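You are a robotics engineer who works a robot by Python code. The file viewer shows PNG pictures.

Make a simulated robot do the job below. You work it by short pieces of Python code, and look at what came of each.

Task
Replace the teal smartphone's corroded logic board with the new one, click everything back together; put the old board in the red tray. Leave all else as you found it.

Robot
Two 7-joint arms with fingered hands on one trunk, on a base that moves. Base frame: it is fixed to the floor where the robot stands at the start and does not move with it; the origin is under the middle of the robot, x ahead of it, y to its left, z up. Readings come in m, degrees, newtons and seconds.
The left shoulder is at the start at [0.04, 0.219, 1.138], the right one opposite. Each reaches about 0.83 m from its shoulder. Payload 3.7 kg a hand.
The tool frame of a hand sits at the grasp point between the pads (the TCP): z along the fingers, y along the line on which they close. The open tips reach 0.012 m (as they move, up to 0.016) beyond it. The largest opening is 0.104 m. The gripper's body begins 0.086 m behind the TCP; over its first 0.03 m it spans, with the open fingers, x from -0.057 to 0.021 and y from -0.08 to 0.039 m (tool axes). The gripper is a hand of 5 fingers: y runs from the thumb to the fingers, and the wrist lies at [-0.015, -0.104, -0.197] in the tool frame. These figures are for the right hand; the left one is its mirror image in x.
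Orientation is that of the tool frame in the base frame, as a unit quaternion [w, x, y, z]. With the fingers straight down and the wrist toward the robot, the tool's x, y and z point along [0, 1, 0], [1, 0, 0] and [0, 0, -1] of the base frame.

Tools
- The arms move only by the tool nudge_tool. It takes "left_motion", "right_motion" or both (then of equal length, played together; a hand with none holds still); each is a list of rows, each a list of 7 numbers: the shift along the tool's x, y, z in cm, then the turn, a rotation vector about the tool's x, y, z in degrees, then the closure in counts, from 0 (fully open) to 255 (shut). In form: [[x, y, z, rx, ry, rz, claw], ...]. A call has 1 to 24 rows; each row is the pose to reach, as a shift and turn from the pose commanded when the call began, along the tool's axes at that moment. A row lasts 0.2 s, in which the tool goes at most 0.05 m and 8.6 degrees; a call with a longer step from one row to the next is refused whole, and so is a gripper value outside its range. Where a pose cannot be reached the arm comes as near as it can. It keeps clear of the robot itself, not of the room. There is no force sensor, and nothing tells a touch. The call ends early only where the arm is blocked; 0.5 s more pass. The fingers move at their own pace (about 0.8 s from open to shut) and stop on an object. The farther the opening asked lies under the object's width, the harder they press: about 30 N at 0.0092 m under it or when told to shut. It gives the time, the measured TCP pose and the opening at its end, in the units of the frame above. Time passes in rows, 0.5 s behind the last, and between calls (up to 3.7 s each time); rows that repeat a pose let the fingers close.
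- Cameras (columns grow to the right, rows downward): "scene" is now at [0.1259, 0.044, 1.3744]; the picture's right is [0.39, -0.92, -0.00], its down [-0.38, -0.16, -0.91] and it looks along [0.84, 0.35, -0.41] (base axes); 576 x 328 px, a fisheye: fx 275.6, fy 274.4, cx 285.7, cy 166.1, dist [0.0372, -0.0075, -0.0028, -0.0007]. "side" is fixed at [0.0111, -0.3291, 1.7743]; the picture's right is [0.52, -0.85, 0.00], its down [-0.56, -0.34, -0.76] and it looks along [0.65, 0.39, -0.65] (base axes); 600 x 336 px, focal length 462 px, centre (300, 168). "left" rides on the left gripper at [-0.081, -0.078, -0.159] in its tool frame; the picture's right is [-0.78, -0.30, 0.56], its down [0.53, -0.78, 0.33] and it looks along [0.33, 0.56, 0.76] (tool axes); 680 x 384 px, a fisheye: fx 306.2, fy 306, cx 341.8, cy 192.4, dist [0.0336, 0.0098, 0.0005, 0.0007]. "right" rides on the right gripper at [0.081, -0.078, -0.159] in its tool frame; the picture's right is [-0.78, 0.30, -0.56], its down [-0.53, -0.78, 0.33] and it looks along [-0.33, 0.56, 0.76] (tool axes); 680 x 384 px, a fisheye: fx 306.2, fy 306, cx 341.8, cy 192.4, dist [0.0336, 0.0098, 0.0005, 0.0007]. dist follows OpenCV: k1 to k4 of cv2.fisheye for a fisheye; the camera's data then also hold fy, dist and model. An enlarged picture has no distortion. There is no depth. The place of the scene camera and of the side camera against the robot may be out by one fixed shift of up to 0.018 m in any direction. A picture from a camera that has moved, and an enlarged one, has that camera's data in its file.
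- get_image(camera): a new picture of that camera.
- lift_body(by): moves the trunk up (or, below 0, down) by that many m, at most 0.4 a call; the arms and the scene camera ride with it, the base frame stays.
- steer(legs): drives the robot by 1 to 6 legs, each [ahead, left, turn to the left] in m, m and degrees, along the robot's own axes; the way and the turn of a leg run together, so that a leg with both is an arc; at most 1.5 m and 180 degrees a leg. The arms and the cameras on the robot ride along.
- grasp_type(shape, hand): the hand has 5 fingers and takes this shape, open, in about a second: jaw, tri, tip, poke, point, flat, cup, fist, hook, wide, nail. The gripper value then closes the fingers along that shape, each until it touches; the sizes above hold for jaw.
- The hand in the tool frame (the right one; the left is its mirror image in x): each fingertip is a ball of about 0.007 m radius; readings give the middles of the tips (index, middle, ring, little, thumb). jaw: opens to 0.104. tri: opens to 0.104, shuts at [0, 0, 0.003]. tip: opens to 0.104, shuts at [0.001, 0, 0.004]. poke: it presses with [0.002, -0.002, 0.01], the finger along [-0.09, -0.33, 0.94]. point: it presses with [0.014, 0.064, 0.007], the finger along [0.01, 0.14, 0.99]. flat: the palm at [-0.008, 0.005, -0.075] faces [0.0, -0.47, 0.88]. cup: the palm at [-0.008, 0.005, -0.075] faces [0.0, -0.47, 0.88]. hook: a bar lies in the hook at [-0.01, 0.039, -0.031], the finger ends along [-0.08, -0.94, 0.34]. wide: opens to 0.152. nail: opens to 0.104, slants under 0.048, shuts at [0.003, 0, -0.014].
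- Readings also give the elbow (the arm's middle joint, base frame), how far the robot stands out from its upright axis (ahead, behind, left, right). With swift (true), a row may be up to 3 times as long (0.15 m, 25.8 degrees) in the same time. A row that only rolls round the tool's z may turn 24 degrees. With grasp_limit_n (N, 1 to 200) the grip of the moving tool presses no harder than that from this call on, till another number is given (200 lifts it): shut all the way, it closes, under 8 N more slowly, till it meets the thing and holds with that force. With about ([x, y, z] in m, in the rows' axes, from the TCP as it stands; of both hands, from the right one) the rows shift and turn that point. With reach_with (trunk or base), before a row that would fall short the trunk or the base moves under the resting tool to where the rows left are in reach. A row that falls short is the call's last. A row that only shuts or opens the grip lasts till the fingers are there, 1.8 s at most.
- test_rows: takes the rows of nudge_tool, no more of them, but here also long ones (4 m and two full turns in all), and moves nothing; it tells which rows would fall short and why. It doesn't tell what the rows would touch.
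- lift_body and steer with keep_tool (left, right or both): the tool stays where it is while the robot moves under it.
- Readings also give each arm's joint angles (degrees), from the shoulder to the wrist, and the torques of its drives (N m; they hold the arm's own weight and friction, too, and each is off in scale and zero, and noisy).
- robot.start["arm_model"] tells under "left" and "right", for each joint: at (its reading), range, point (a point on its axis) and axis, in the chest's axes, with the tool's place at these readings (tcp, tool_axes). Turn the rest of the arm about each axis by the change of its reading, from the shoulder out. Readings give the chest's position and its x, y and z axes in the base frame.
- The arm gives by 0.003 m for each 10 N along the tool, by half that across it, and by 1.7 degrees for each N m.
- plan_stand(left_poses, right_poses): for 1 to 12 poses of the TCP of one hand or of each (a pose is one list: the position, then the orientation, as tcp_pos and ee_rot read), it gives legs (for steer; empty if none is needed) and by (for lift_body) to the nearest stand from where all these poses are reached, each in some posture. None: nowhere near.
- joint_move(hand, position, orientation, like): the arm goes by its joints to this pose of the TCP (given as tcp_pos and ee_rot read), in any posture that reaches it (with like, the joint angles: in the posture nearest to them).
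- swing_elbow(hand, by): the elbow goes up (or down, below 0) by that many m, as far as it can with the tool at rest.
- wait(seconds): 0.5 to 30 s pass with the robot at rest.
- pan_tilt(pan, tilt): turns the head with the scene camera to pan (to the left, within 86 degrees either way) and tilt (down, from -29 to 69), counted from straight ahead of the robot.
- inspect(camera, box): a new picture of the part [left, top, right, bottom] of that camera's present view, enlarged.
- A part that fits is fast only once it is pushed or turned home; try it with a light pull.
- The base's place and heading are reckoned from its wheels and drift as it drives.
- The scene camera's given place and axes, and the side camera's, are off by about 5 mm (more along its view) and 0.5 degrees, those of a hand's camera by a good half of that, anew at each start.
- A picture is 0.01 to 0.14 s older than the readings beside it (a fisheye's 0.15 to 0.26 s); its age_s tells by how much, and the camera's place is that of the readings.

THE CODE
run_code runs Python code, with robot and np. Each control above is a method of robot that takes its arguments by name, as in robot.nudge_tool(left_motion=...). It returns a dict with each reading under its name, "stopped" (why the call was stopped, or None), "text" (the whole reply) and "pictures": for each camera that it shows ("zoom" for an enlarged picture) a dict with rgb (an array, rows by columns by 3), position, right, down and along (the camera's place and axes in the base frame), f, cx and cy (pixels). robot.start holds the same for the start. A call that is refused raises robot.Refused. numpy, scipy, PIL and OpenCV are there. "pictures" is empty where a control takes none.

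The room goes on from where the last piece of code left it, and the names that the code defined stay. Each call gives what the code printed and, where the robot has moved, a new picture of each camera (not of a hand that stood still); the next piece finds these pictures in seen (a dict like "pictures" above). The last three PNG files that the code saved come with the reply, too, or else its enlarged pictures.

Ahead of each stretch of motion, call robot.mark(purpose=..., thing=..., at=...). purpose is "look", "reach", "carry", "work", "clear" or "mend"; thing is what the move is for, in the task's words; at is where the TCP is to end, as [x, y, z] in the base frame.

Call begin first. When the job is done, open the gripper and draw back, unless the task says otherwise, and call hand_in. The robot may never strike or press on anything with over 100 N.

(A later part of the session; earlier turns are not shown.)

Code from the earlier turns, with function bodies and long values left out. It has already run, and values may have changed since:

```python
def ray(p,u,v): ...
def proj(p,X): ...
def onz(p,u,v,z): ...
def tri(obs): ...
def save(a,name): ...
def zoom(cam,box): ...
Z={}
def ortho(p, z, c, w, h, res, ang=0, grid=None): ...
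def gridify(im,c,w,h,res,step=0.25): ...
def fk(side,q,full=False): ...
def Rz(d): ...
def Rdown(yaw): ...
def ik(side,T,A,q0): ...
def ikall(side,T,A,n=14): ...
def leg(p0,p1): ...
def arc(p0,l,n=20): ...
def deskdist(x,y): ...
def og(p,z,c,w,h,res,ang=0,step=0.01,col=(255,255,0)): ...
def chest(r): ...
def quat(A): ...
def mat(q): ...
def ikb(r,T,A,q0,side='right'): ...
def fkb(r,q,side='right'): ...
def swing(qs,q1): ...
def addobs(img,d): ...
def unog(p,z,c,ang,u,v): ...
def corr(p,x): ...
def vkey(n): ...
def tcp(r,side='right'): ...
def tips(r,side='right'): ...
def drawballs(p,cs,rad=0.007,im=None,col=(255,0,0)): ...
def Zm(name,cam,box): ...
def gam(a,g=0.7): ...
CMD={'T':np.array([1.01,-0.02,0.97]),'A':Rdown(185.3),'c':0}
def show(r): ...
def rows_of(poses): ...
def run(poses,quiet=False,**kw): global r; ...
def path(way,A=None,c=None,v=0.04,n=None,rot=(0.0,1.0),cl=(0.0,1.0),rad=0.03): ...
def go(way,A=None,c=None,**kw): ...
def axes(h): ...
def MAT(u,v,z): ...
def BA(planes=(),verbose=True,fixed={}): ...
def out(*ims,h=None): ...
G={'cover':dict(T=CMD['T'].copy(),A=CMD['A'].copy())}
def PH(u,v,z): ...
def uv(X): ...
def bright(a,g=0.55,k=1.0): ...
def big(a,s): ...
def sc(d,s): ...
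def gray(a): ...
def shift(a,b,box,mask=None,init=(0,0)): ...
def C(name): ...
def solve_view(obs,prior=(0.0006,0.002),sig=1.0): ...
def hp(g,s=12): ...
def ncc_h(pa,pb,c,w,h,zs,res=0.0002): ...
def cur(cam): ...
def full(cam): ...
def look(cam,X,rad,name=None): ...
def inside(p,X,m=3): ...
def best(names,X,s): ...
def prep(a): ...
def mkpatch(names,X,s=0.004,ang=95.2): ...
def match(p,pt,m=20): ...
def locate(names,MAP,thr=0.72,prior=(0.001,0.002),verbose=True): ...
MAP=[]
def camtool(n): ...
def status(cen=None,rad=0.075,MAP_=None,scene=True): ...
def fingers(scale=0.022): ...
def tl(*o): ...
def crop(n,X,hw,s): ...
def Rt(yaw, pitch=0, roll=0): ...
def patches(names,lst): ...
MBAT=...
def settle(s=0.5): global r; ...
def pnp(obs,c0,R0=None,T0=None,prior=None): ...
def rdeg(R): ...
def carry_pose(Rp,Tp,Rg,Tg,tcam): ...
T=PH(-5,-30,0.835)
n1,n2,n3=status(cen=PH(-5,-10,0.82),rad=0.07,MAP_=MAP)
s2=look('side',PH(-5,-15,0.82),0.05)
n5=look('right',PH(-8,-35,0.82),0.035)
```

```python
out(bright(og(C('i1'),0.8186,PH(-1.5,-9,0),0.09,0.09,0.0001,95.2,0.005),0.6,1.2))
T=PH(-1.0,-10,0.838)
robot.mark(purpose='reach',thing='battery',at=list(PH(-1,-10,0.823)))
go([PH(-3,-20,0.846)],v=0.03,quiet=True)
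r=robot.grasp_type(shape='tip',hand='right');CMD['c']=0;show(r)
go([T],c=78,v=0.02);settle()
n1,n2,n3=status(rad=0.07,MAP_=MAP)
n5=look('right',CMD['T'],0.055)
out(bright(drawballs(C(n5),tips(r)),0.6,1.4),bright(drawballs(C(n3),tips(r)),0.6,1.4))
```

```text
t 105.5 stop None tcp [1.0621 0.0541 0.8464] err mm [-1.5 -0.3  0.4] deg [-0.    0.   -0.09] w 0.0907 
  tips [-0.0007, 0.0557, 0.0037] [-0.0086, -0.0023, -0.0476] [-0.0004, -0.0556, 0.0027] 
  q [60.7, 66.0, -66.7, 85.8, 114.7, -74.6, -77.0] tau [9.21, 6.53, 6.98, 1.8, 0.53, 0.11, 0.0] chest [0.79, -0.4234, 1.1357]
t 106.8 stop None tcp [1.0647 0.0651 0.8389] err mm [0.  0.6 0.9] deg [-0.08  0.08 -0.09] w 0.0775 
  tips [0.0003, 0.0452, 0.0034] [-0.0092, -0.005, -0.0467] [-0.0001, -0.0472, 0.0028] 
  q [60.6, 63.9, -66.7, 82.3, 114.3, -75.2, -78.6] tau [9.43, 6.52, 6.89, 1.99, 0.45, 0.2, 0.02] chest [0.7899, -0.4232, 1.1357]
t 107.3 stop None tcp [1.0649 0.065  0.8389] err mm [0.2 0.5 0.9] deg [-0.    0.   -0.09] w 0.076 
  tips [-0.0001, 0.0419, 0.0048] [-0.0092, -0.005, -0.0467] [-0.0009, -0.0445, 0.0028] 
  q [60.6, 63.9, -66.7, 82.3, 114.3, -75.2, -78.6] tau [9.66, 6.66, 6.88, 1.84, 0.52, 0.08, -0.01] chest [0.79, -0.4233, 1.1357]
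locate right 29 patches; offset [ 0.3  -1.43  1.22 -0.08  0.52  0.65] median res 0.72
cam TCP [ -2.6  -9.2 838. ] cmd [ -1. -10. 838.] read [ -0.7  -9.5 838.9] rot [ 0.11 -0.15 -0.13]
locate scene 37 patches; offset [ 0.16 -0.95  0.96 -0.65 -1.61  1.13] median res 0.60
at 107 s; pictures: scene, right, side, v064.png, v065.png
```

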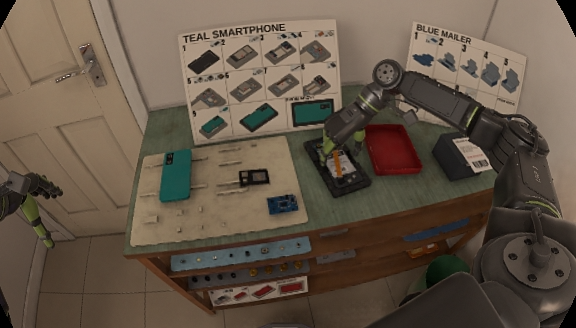

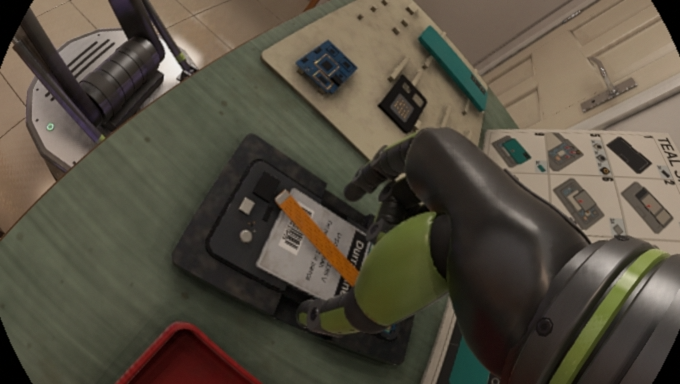

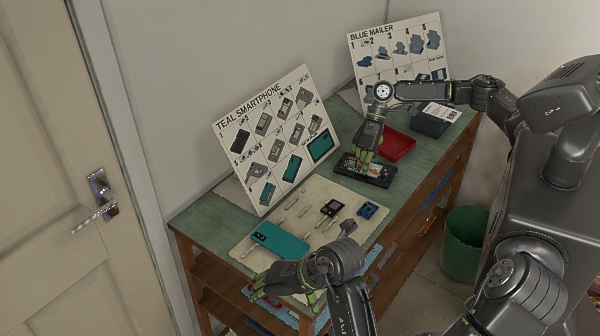

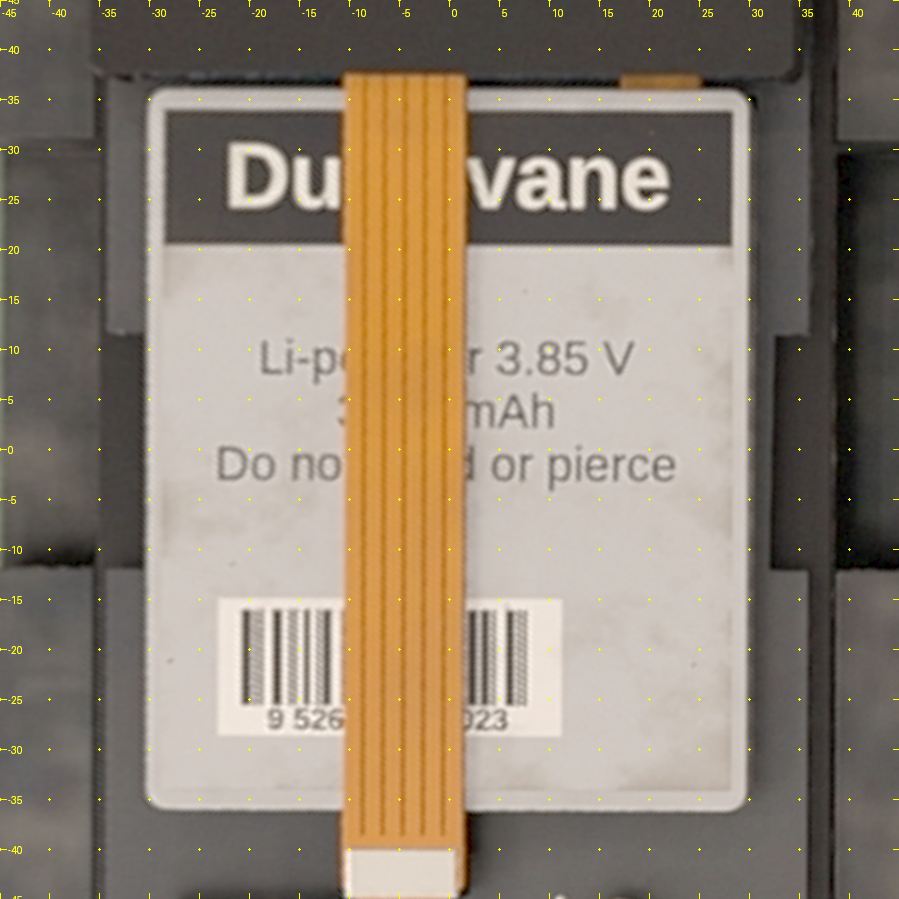

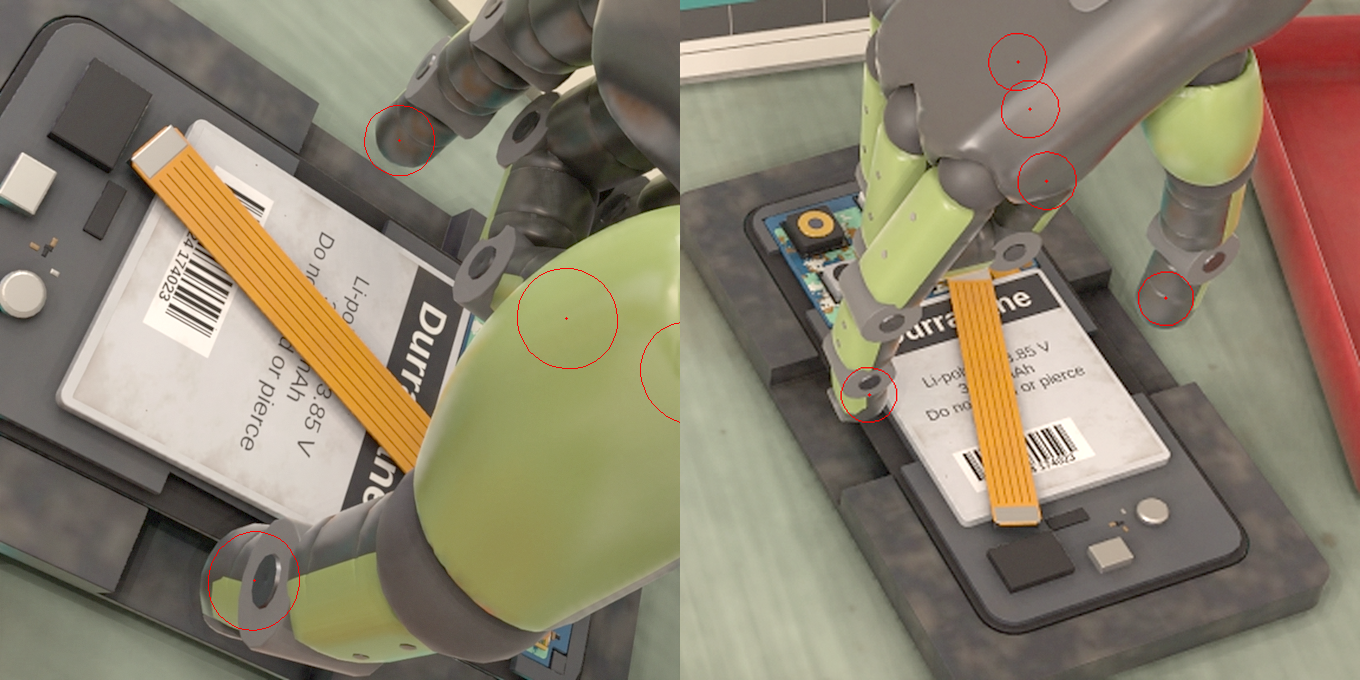

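```python
T=PH(-1.0,-10.2,0.8225)
go([T],c=95,n=5,cl=(0,0.3));settle()
n1,n2,n3=status(rad=0.07,MAP_=MAP)
n5=look('right',CMD['T'],0.055)
out(bright(drawballs(C(n5),tips(r)),0.6,1.4),bright(drawballs(C(n3),tips(r)),0.6,1.4))
```

```text
t 108.8 stop None tcp [1.0639 0.0641 0.8238] err mm [-0.8 -0.2  1.3] deg [-0.    0.   -0.09] w 0.0653 
  tips [0.0007, 0.0381, 0.0036] [-0.0091, -0.0045, -0.0479] [0.0003, -0.0379, 0.0027] 
  q [59.0, 63.3, -66.9, 81.2, 114.1, -73.9, -80.1] tau [9.49, 5.85, 6.41, 1.87, 0.36, 0.01, -0.01] chest [0.7899, -0.4235, 1.1357]
t 109.3 stop None tcp [1.0635 0.0642 0.8241] err mm [-1.2 -0.1  1.6] deg [-0.    0.   -0.09] w 0.0569 
  tips [0.0007, 0.0362, 0.0039] [-0.0092, -0.0037, -0.0526] [0.0001, -0.0352, 0.0024] 
  q [59.0, 63.2, -66.9, 81.2, 114.1, -74.0, -80.1] tau [8.25, 5.8, 5.89, 1.17, 0.22, 0.06, -0.08] chest [0.7898, -0.4237, 1.1357]
locate right 30 patches; offset [ 0.34 -0.84 -0.1  -0.64  0.71 -0.45] median res 0.54
cam TCP [ -2.3  -9.2 823.6] cmd [ -1.  -10.2 822.5] read [ -2.2 -10.2 824.1] rot [ 0.09 -0.06 -0.11]
locate scene 37 patches; offset [-0.12 -1.61  0.7  -1.53 -1.45  1.42] median res 0.69
at 109 s; pictures: scene, right, side, v066.png
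```

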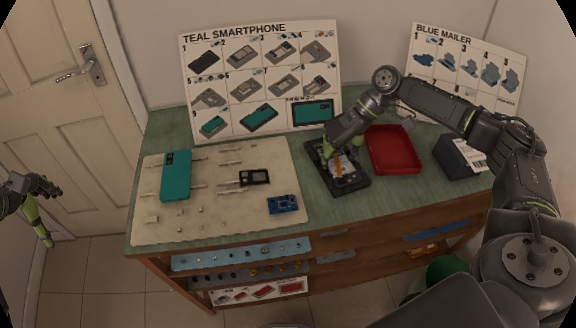

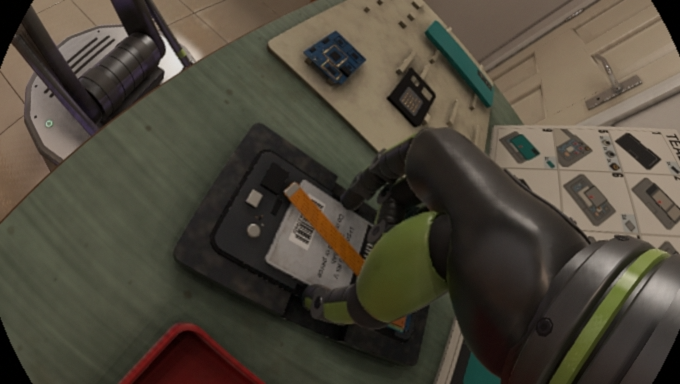

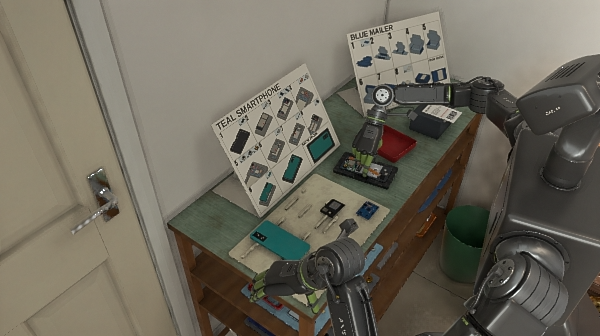

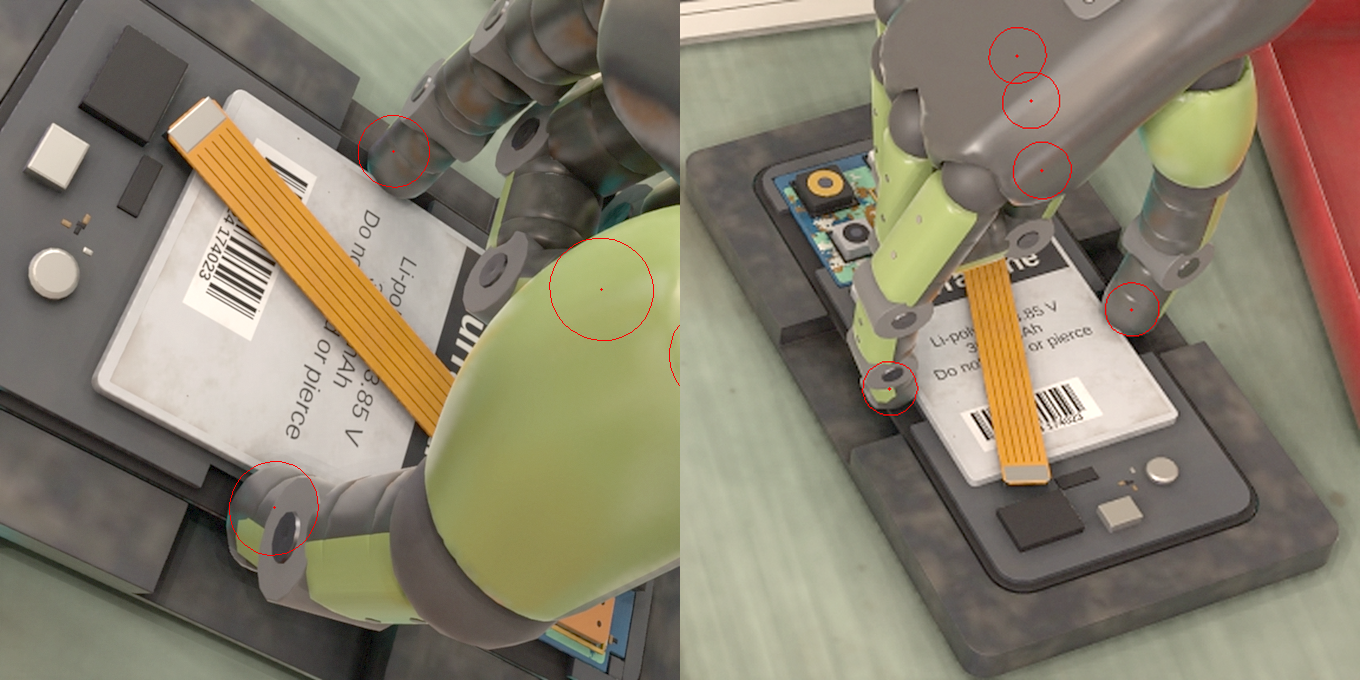

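```python
run([(CMD['T'],CMD['A'],255)],grasp_limit_n=10);settle()
n1,n2,n3=status(rad=0.07,MAP_=MAP,scene=False)
G['bat']=dict(T=CMD['T'].copy(),cam=camtool(n1),img=n2,img1=n1)
```

```text
t 110.0 stop None tcp [1.0634 0.0644 0.8238] err mm [-1.3  0.1  1.3] deg [-0.    0.   -0.09] w 0.0552 
  tips [-0.0001, 0.0351, 0.0035] [-0.0092, -0.0037, -0.0526] [0.0001, -0.0352, 0.0024] 
  q [59.0, 63.2, -66.9, 81.2, 114.0, -73.9, -80.1] tau [8.63, 6.75, 5.73, 1.9, 0.21, -0.07, -0.01] chest [0.7897, -0.4235, 1.1357]
t 110.6 stop None tcp [1.0636 0.0644 0.8239] err mm [-1.1  0.1  1.4] deg [-0.    0.   -0.09] w 0.0548 
  tips [0.0005, 0.0358, 0.0039] [-0.0092, -0.0035, -0.0562] [0.0001, -0.0352, 0.0024] 
  q [59.0, 63.2, -66.9, 81.2, 114.1, -73.9, -80.1] tau [8.27, 6.36, 6.03, 1.23, 0.34, -0.12, -0.04] chest [0.7898, -0.4235, 1.1357]
locate right 28 patches; offset [ 0.37 -0.78  0.12 -0.6   0.73 -0.43] median res 0.66
cam TCP [ -2.3  -8.9 823.2] cmd [ -1.  -10.2 822.5] read [ -2.1 -10.  823.9] rot [ 0.11 -0.07 -0.14]
at 111 s; pictures: scene, side, 424_zoom.png, 425_zoom.png
```

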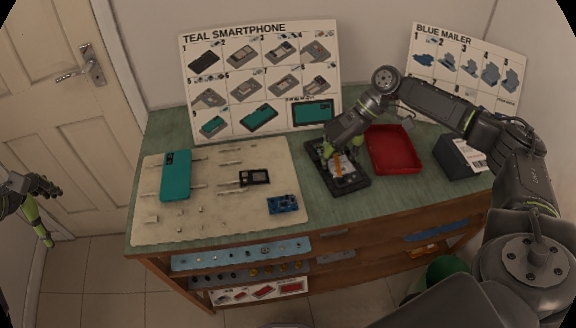

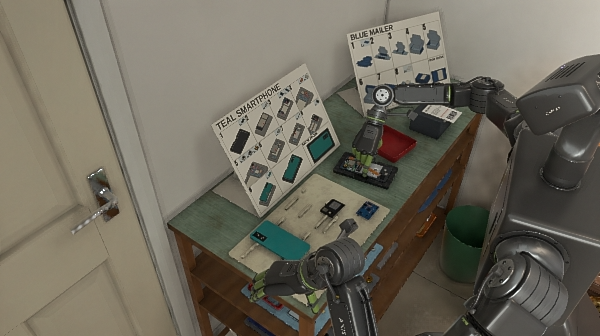

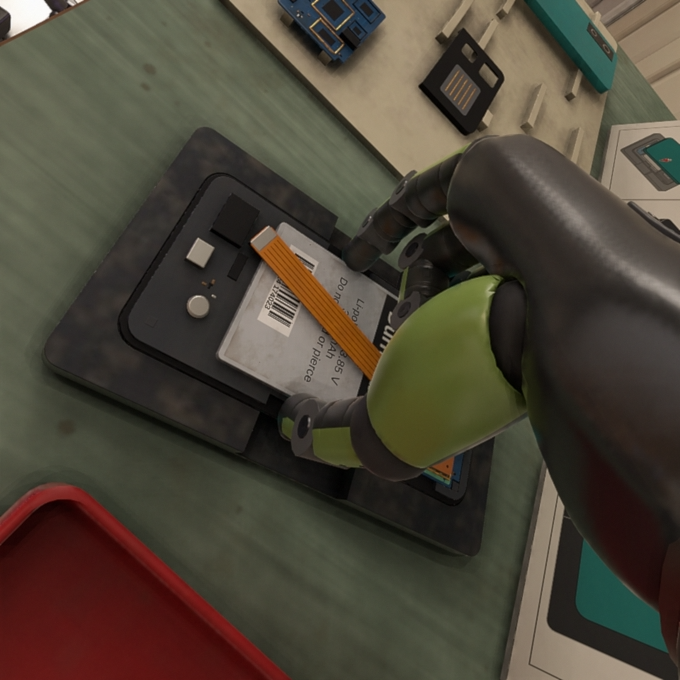

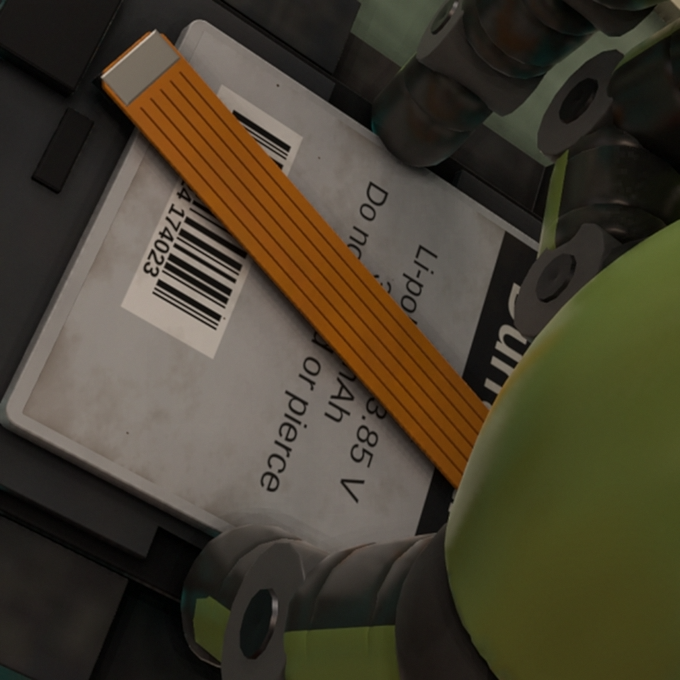

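```python
T=PH(-1.8,-10.2,0.8225)
robot.mark(purpose='work',thing='battery',at=list(T+[0,0,0.010]))
run([(T+[0,0,dz],CMD['A'],255) for dz in(0.004,0.008,0.010)]);settle()
n1,n2,n3=status(rad=0.07,MAP_=MAP)
n5=look('right',CMD['T'],0.055)
out(bright(C(n5)['rgb'],0.6,1.4),bright(C(n3)['rgb'],0.6,1.4))
```

```text
t 111.7 stop None tcp [1.0643 0.0647 0.8328] err mm [0.4 0.5 0.3] deg [-0.    0.   -0.09] w 0.028 
  tips [0.0006, 0.0176, 0.0028] [-0.0091, -0.0036, -0.0515] [0.0005, -0.0181, 0.0021] 
  q [59.8, 63.6, -66.4, 82.1, 114.0, -74.8, -79.0] tau [9.72, 5.88, 6.8, 1.69, 0.52, 0.07, -0.05] chest [0.79, -0.4232, 1.1357]
t 112.5 stop None tcp [1.0642 0.0645 0.8328] err mm [0.3 0.3 0.3] deg [-0.    0.   -0.09] w 0.001 
  tips [0.0019, 0.0069, 0.0055] [-0.0088, -0.0036, -0.0477] [0.0009, -0.0097, 0.0027] 
  q [59.7, 63.7, -66.4, 82.1, 114.0, -74.8, -79.0] tau [9.6, 6.67, 6.71, 1.79, 0.53, 0.07, -0.01] chest [0.79, -0.4234, 1.1357]
locate right 32 patches; offset [ 0.7  -0.08  0.94 -0.42  1.98 -0.98] median res 0.51
cam TCP [ -2.9  -9.4 832.6] cmd [ -1.8 -10.2 832.5] read [ -1.5 -10.  832.8] rot [ 0.11 -0.06 -0.1 ]
locate scene 36 patches; offset [-0.15 -0.9   1.16 -0.51 -1.22  1.11] median res 0.61
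at 113 s; pictures: scene, right, side, v067.png
```

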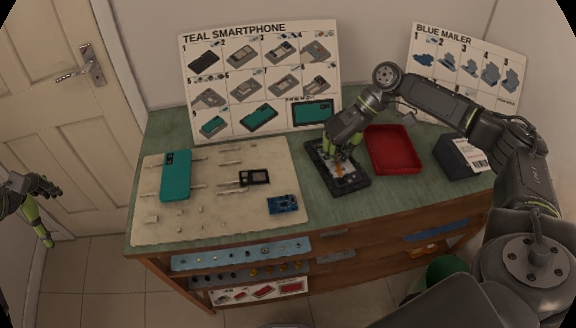

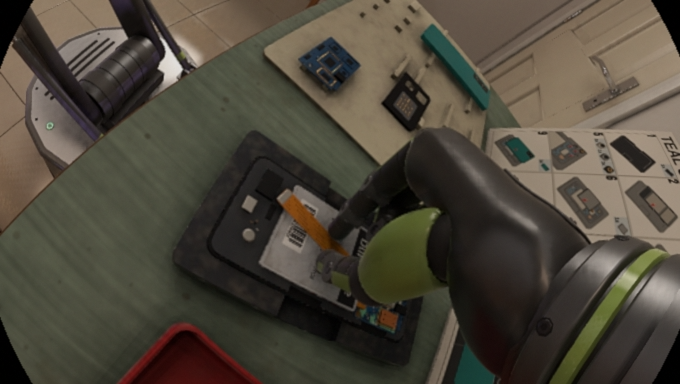

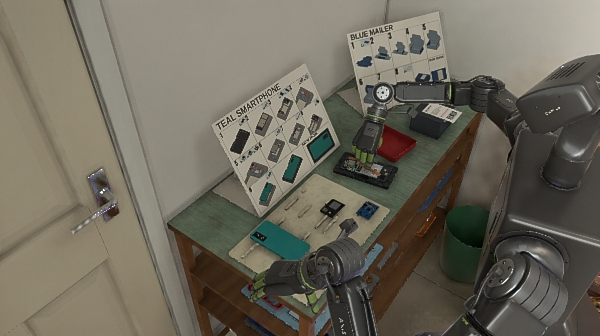

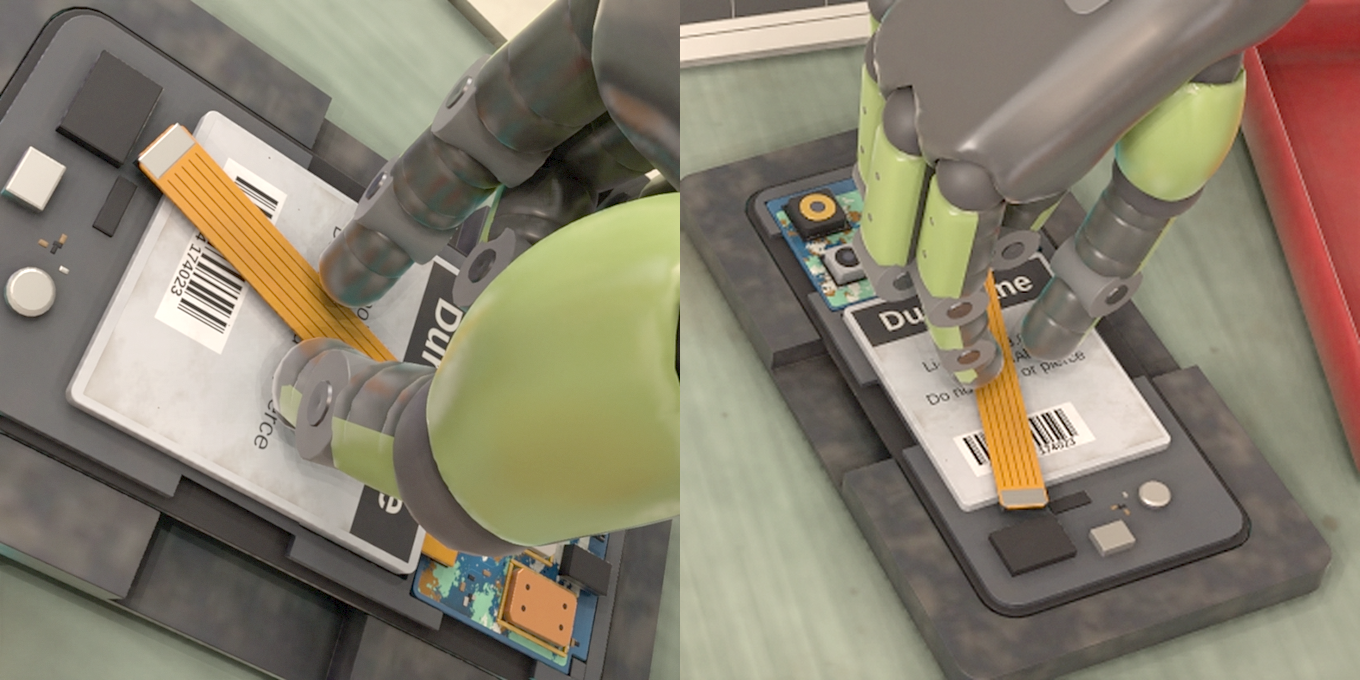

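```python
a=look('right',PH(32,-12,0.816),0.018);b=look('right',PH(22,34,0.816),0.018)
out(bright(C(a)['rgb'],0.6,2.5),bright(C(b)['rgb'],0.6,2.0))
s2=look('side',PH(-30,5,0.816),0.02);out(bright(crop(s2,PH(-30,5,0.816),110,5),0.6,2.5))
```

```text
z252 190 57 5
at 113 s; pictures: v068.png, v069.png
```

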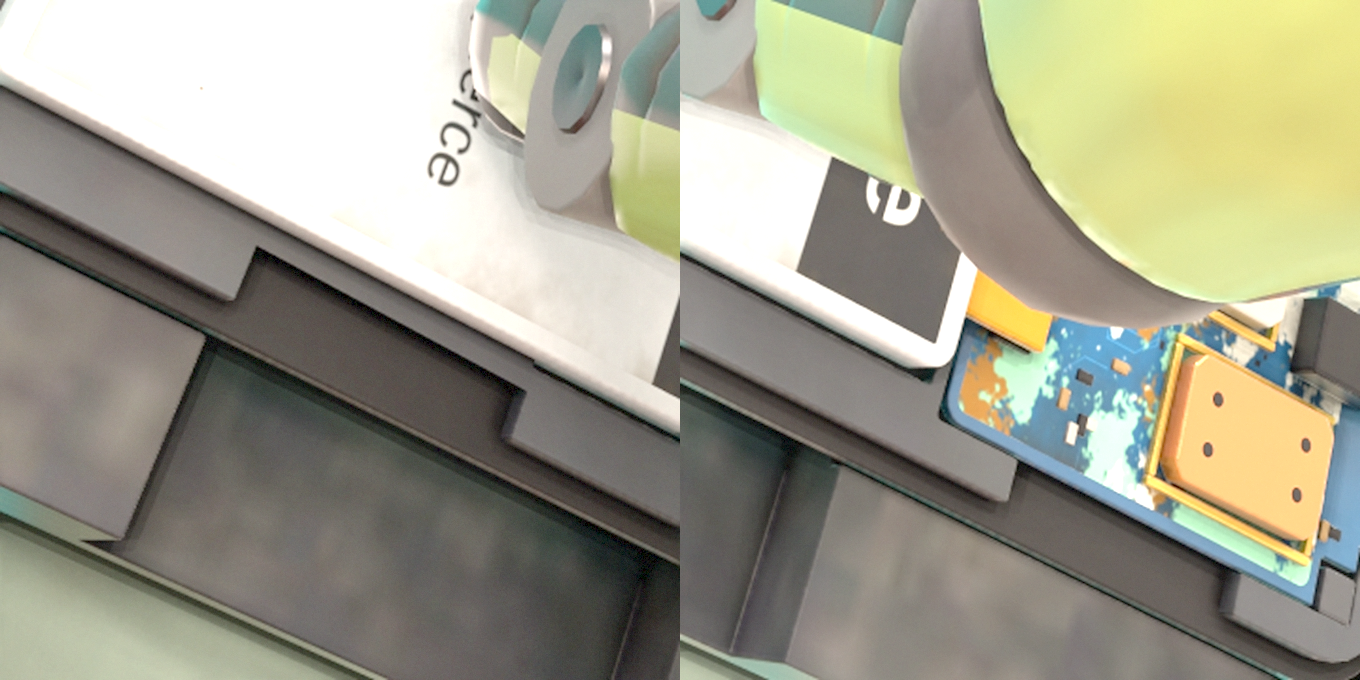

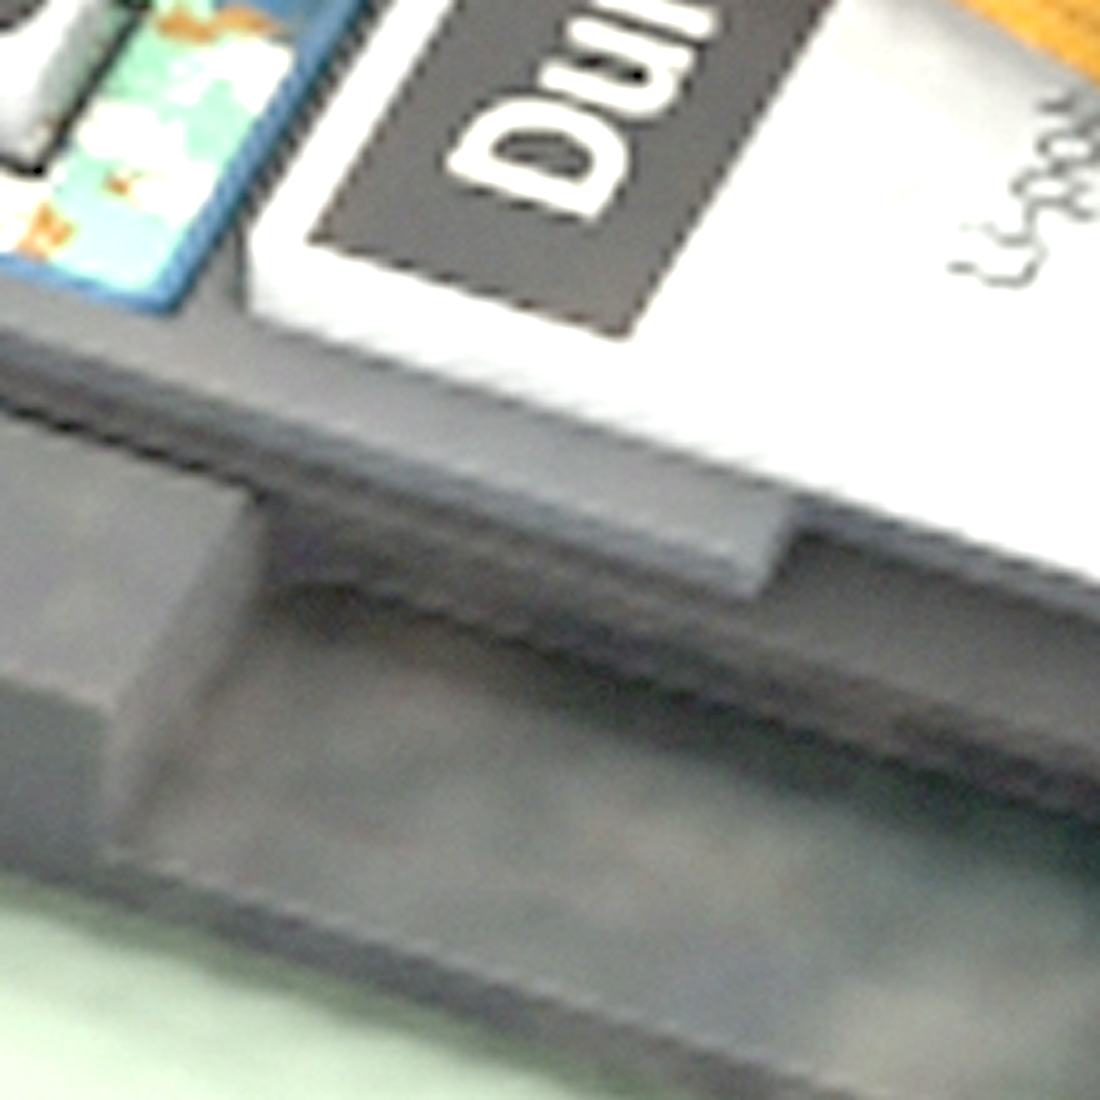

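```python
T=PH(-1.0,-10.2,0.8220)
robot.mark(purpose='mend',thing='battery',at=list(T))
run([(CMD['T'],CMD['A'],88)],quiet=True,grasp_limit_n=20)
go([T],n=4)
run([(T,CMD['A'],255)]);settle(1.0)
n1,n2,n3=status(rad=0.07,MAP_=MAP)
n5=look('right',CMD['T'],0.055)
out(bright(drawballs(C(n5),tips(r)),0.6,1.4),bright(drawballs(C(n3),tips(r)),0.6,1.4))
```

```text
t 114.6 stop None tcp [1.0645 0.064  0.8222] err mm [-0.2 -0.3  0.2] deg [-0.    0.   -0.09] w 0.0691 
  tips [0.0002, 0.0409, 0.0036] [-0.0088, -0.0036, -0.0477] [0.0, -0.0423, 0.0022] 
  q [58.6, 63.3, -66.5, 81.2, 114.0, -74.0, -80.3] tau [8.92, 6.86, 6.71, 1.47, 0.44, 0.05, -0.07] chest [0.7899, -0.4235, 1.1357]
t 115.5 stop None tcp [1.0628 0.0649 0.8218] err mm [-1.9  0.6 -0.2] deg [-0.01  0.16 -0.09] w 0.063 
  tips [0.0, 0.0352, 0.0043] [-0.0088, -0.0036, -0.0477] [-0.0004, -0.0433, 0.0026] 
  q [58.5, 63.3, -66.4, 81.3, 114.1, -73.9, -80.2] tau [8.35, 7.23, 6.02, 0.84, -0.21, 0.04, -0.08] chest [0.7898, -0.4229, 1.136]
t 116.6 stop None tcp [1.0624 0.065  0.8221] err mm [-2.3  0.7  0.1] deg [-0.01  0.16  0.07] w 0.0537 
  tips [0.0, 0.0352, 0.0043] [-0.0083, -0.0026, -0.0569] [-0.0002, -0.0349, 0.003] 
  q [58.6, 63.2, -66.4, 81.3, 114.0, -74.0, -80.2] tau [8.45, 7.61, 5.48, 0.62, -0.29, -0.13, -0.04] chest [0.7896, -0.4229, 1.136]
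locate right 29 patches; offset [ 0.06 -0.74  0.58  0.59  1.35  0.8 ] median res 0.48
cam TCP [ -3.3  -9.7 822.9] cmd [ -1.  -10.2 822. ] read [ -3.2  -9.3 822.1] rot [ 0.02  0.01 -0.02]
locate scene 37 patches; offset [-0.1  -0.94  0.97 -0.71 -1.4   1.13] median res 0.67
at 117 s; pictures: scene, right, side, v070.png
```

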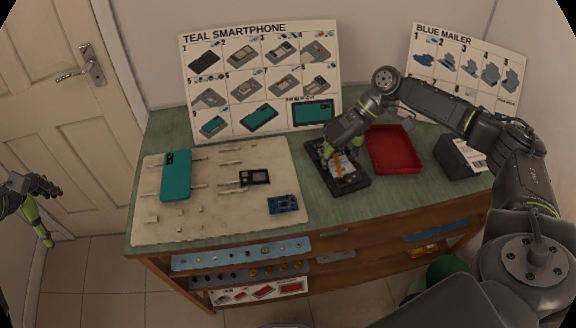

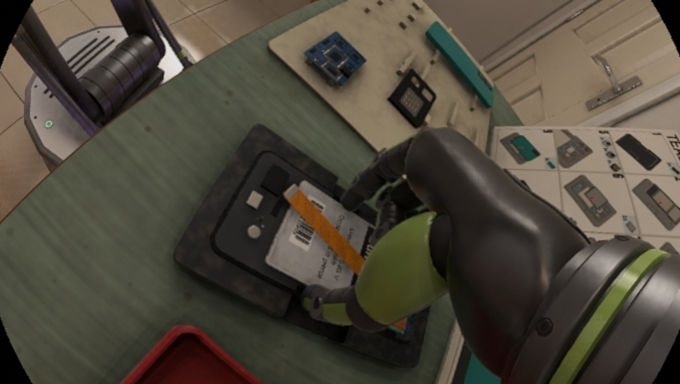

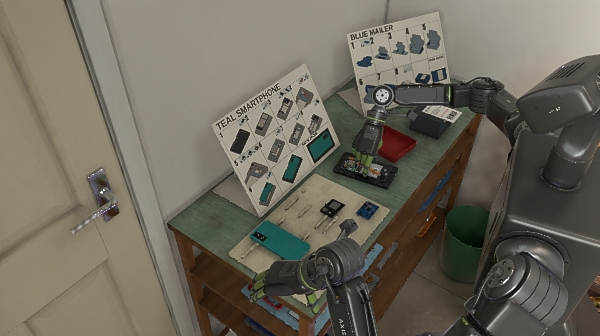

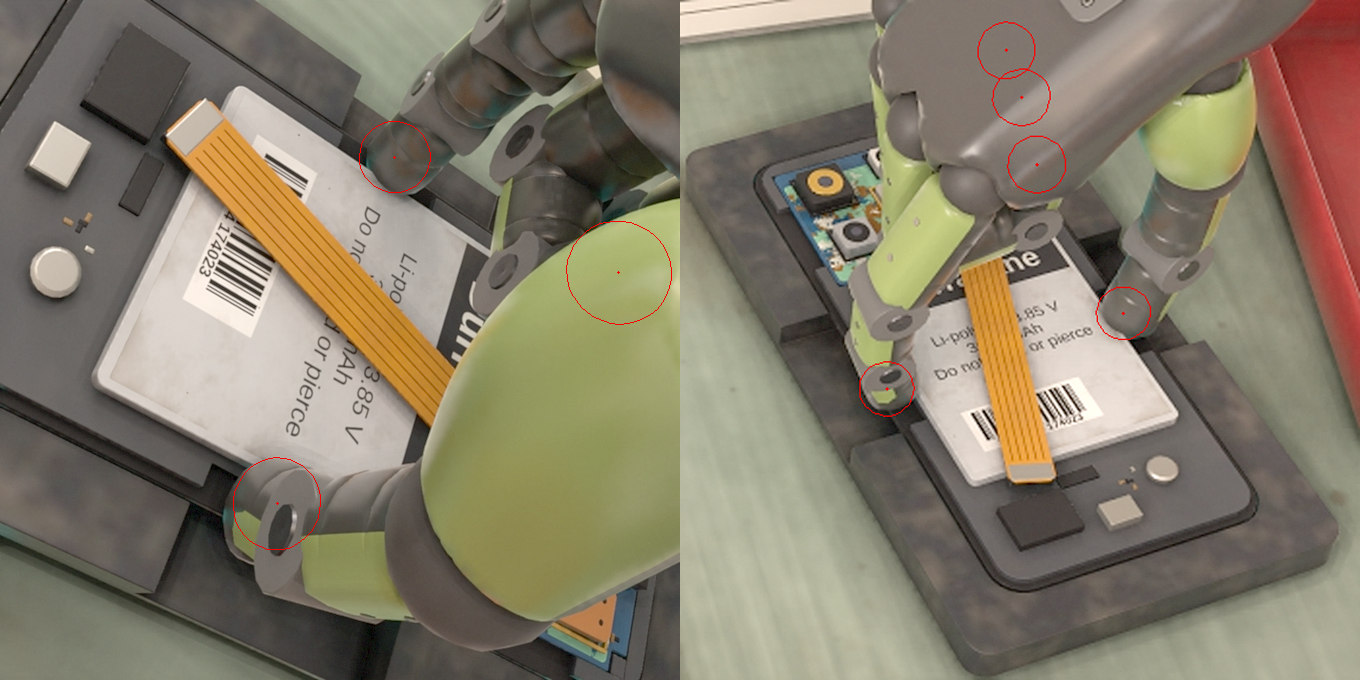

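```python
G['bat']=dict(T=CMD['T'].copy(),cam=camtool(n1),img=n2,img1=n1)
T0=PH(-2.2,-10.0,0.8220)
robot.mark(purpose='work',thing='battery',at=list(T0+[0,0,0.010]))
for dz in(0.003,0.005,0.007,0.010):
    run([(T0+[0,0,dz],CMD['A'],255)])
    if r['right_gripper_width']<0.048: break
settle()
n1,n2,n3=status(rad=0.07,MAP_=MAP)
n5=look('right',CMD['T'],0.055)
out(bright(C(n5)['rgb'],0.6,1.4),bright(C(n3)['rgb'],0.6,1.4))
```

```text
t 117.0 stop None tcp [1.0623 0.0652 0.8222] err mm [-1.2  0.8 -2.8] deg [-0.16 -0.01  0.07] w 0.0536 
  tips [0.0, 0.0352, 0.0043] [-0.0078, -0.0024, -0.0581] [0.0011, -0.0346, 0.0026] 
  q [58.7, 63.1, -66.5, 81.2, 113.9, -74.2, -80.0] tau [11.39, 7.32, 7.89, 1.39, 0.21, -0.01, 0.02] chest [0.7899, -0.4225, 1.1359]
t 117.3 stop None tcp [1.0634 0.0636 0.8225] err mm [-0.1 -0.8 -4.5] deg [-0.16 -0.01  0.07] w 0.0536 
  tips [0.0006, 0.0337, 0.0037] [-0.0078, -0.0024, -0.0581] [0.0009, -0.0361, 0.0037] 
  q [58.7, 63.1, -66.4, 81.4, 113.8, -74.2, -79.8] tau [11.64, 8.41, 8.48, 2.04, 0.74, -0.09, 0.08] chest [0.7904, -0.4233, 1.1358]
t 117.7 stop None tcp [1.0632 0.0637 0.8228] err mm [-0.3 -0.7 -6.2] deg [-0.15 -0.17  0.07] w 0.053 
  tips [0.0006, 0.0337, 0.0037] [-0.0078, -0.0024, -0.0581] [0.0009, -0.0361, 0.0037] 
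  q [58.8, 63.2, -66.4, 81.8, 113.7, -74.2, -79.5] tau [13.68, 8.82, 10.26, 2.32, 1.05, -0.16, 0.11] chest [0.7914, -0.4215, 1.1363]
t 118.5 stop None tcp [1.064  0.0646 0.8322] err mm [0.5 0.2 0.2] deg [-0.    0.   -0.09] w 0.0199 
  tips [0.0023, 0.0047, 0.0] [-0.0079, -0.0038, -0.056] [0.0011, -0.0082, -0.0023] 
  q [59.4, 63.5, -66.0, 82.1, 113.8, -74.7, -78.9] tau [9.23, 6.32, 6.67, 1.8, 0.51, 0.12, -0.05] chest [0.7906, -0.4222, 1.1358]
t 119.4 stop None tcp [1.063  0.0638 0.83  ] err mm [-0.5 -0.6 -2. ] deg [-0.    0.   -0.09] w 0.0 
  tips [0.0011, 0.0048, 0.0037] [-0.0087, -0.0026, -0.0467] [-0.0001, -0.0072, 0.0028] 
  q [59.4, 63.6, -66.1, 82.1, 113.8, -74.7, -78.9] tau [9.69, 6.54, 6.76, 1.9, 0.53, 0.09, -0.03] chest [0.7905, -0.4225, 1.1358]
locate right 32 patches; offset [-0.02 -1.38  1.53 -0.66  4.03  0.39] median res 0.47
cam TCP [ -3.9  -9.3 831.5] cmd [ -2.2 -10.  832. ] read [ -2.7 -10.6 830. ] rot [ 0.09 -0.   -0.28]
locate scene 37 patches; offset [-1.43 -0.93  1.1  -0.14 -0.25  3.7 ] median res 0.61
at 120 s; pictures: scene, right, side, v071.png
```

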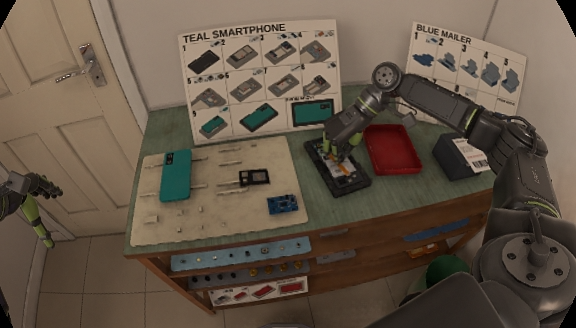

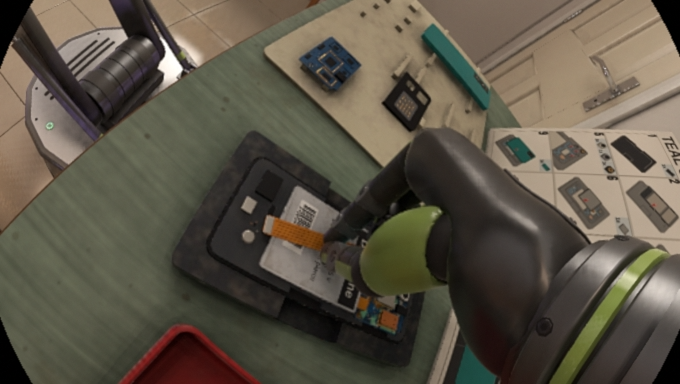

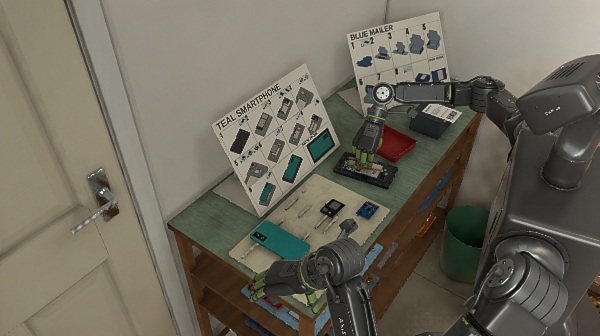

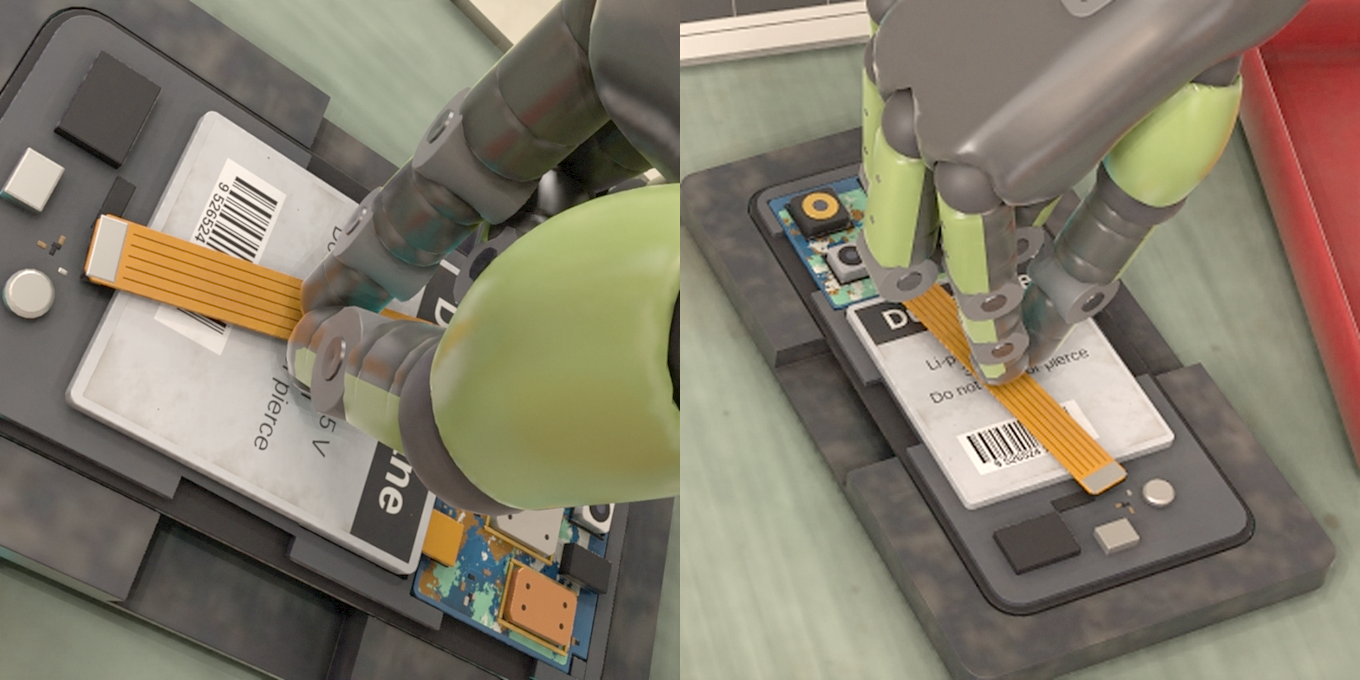

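```python
settle()
Zm('j8','scene',[292,122,382,204])
a=Z['i8']['rgb'];b=Z['j8']['rgb']
for n,bx in {'tray':(500,300,576,390),'traytop':(440,35,500,100),'jig near':(235,470,330,520),'jig right':(470,390,520,450),'jig left':(60,150,100,220),'mat':(0,400,90,570),'tabspot':(380,460,560,570),'card':(0,60,90,110)}.items():
    try: print(n,shift(a,b,bx))
    except Exception as e: print(n,'fail')
n1,n2,n3=status(rad=0.07,MAP_=MAP)
out(bright(og(C(n1),0.8186,PH(-1.5,-9,0),0.09,0.11,0.00012,95.2,0.005),0.6,1.2),bright(og(C('i1'),0.8186,PH(-1.5,-9,0),0.09,0.11,0.00012,95.2,0.005),0.6,1.2))
```

```text
t 120.3 stop None tcp [1.0631 0.0638 0.83  ] err mm [-0.4 -0.6 -2. ] deg [-0.    0.   -0.09] w 0.0 
  tips [0.0026, 0.0026, 0.0036] [-0.0078, -0.003, -0.0561] [-0.0018, -0.0056, 0.0019] 
  q [59.4, 63.6, -66.1, 82.1, 113.8, -74.7, -78.9] tau [9.78, 6.3, 6.89, 1.91, 0.52, 0.09, -0.02] chest [0.7906, -0.4225, 1.1358]
tray (0.995, array([-1.0746,  0.5838], dtype=float32))
traytop (0.752, array([-0.3286,  0.5302], dtype=float32))
jig near (0.997, array([1.5576, 0.5259], dtype=float32))
jig right (0.997, array([0.1787, 0.5175], dtype=float32))
jig left (0.987, array([0.3608, 1.8796], dtype=float32))
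mat (0.99, array([-0.4594,  0.7131], dtype=float32))
tabspot (0.993, array([-0.791 ,  1.0381], dtype=float32))
card (0.905, array([-0.6985,  1.2051], dtype=float32))
locate right 32 patches; offset [-0.1  -1.42  1.6  -1.34  4.25  0.34] median res 0.62
cam TCP [ -3.9  -9.3 831.5] cmd [ -2.2 -10.  832. ] read [ -2.6 -10.6 830. ] rot [ 0.12 -0.02 -0.3 ]
locate scene 37 patches; offset [-1.43 -1.25  1.28 -0.41 -0.2   4.05] median res 0.60
at 120 s; pictures: scene, side, v072.png
```

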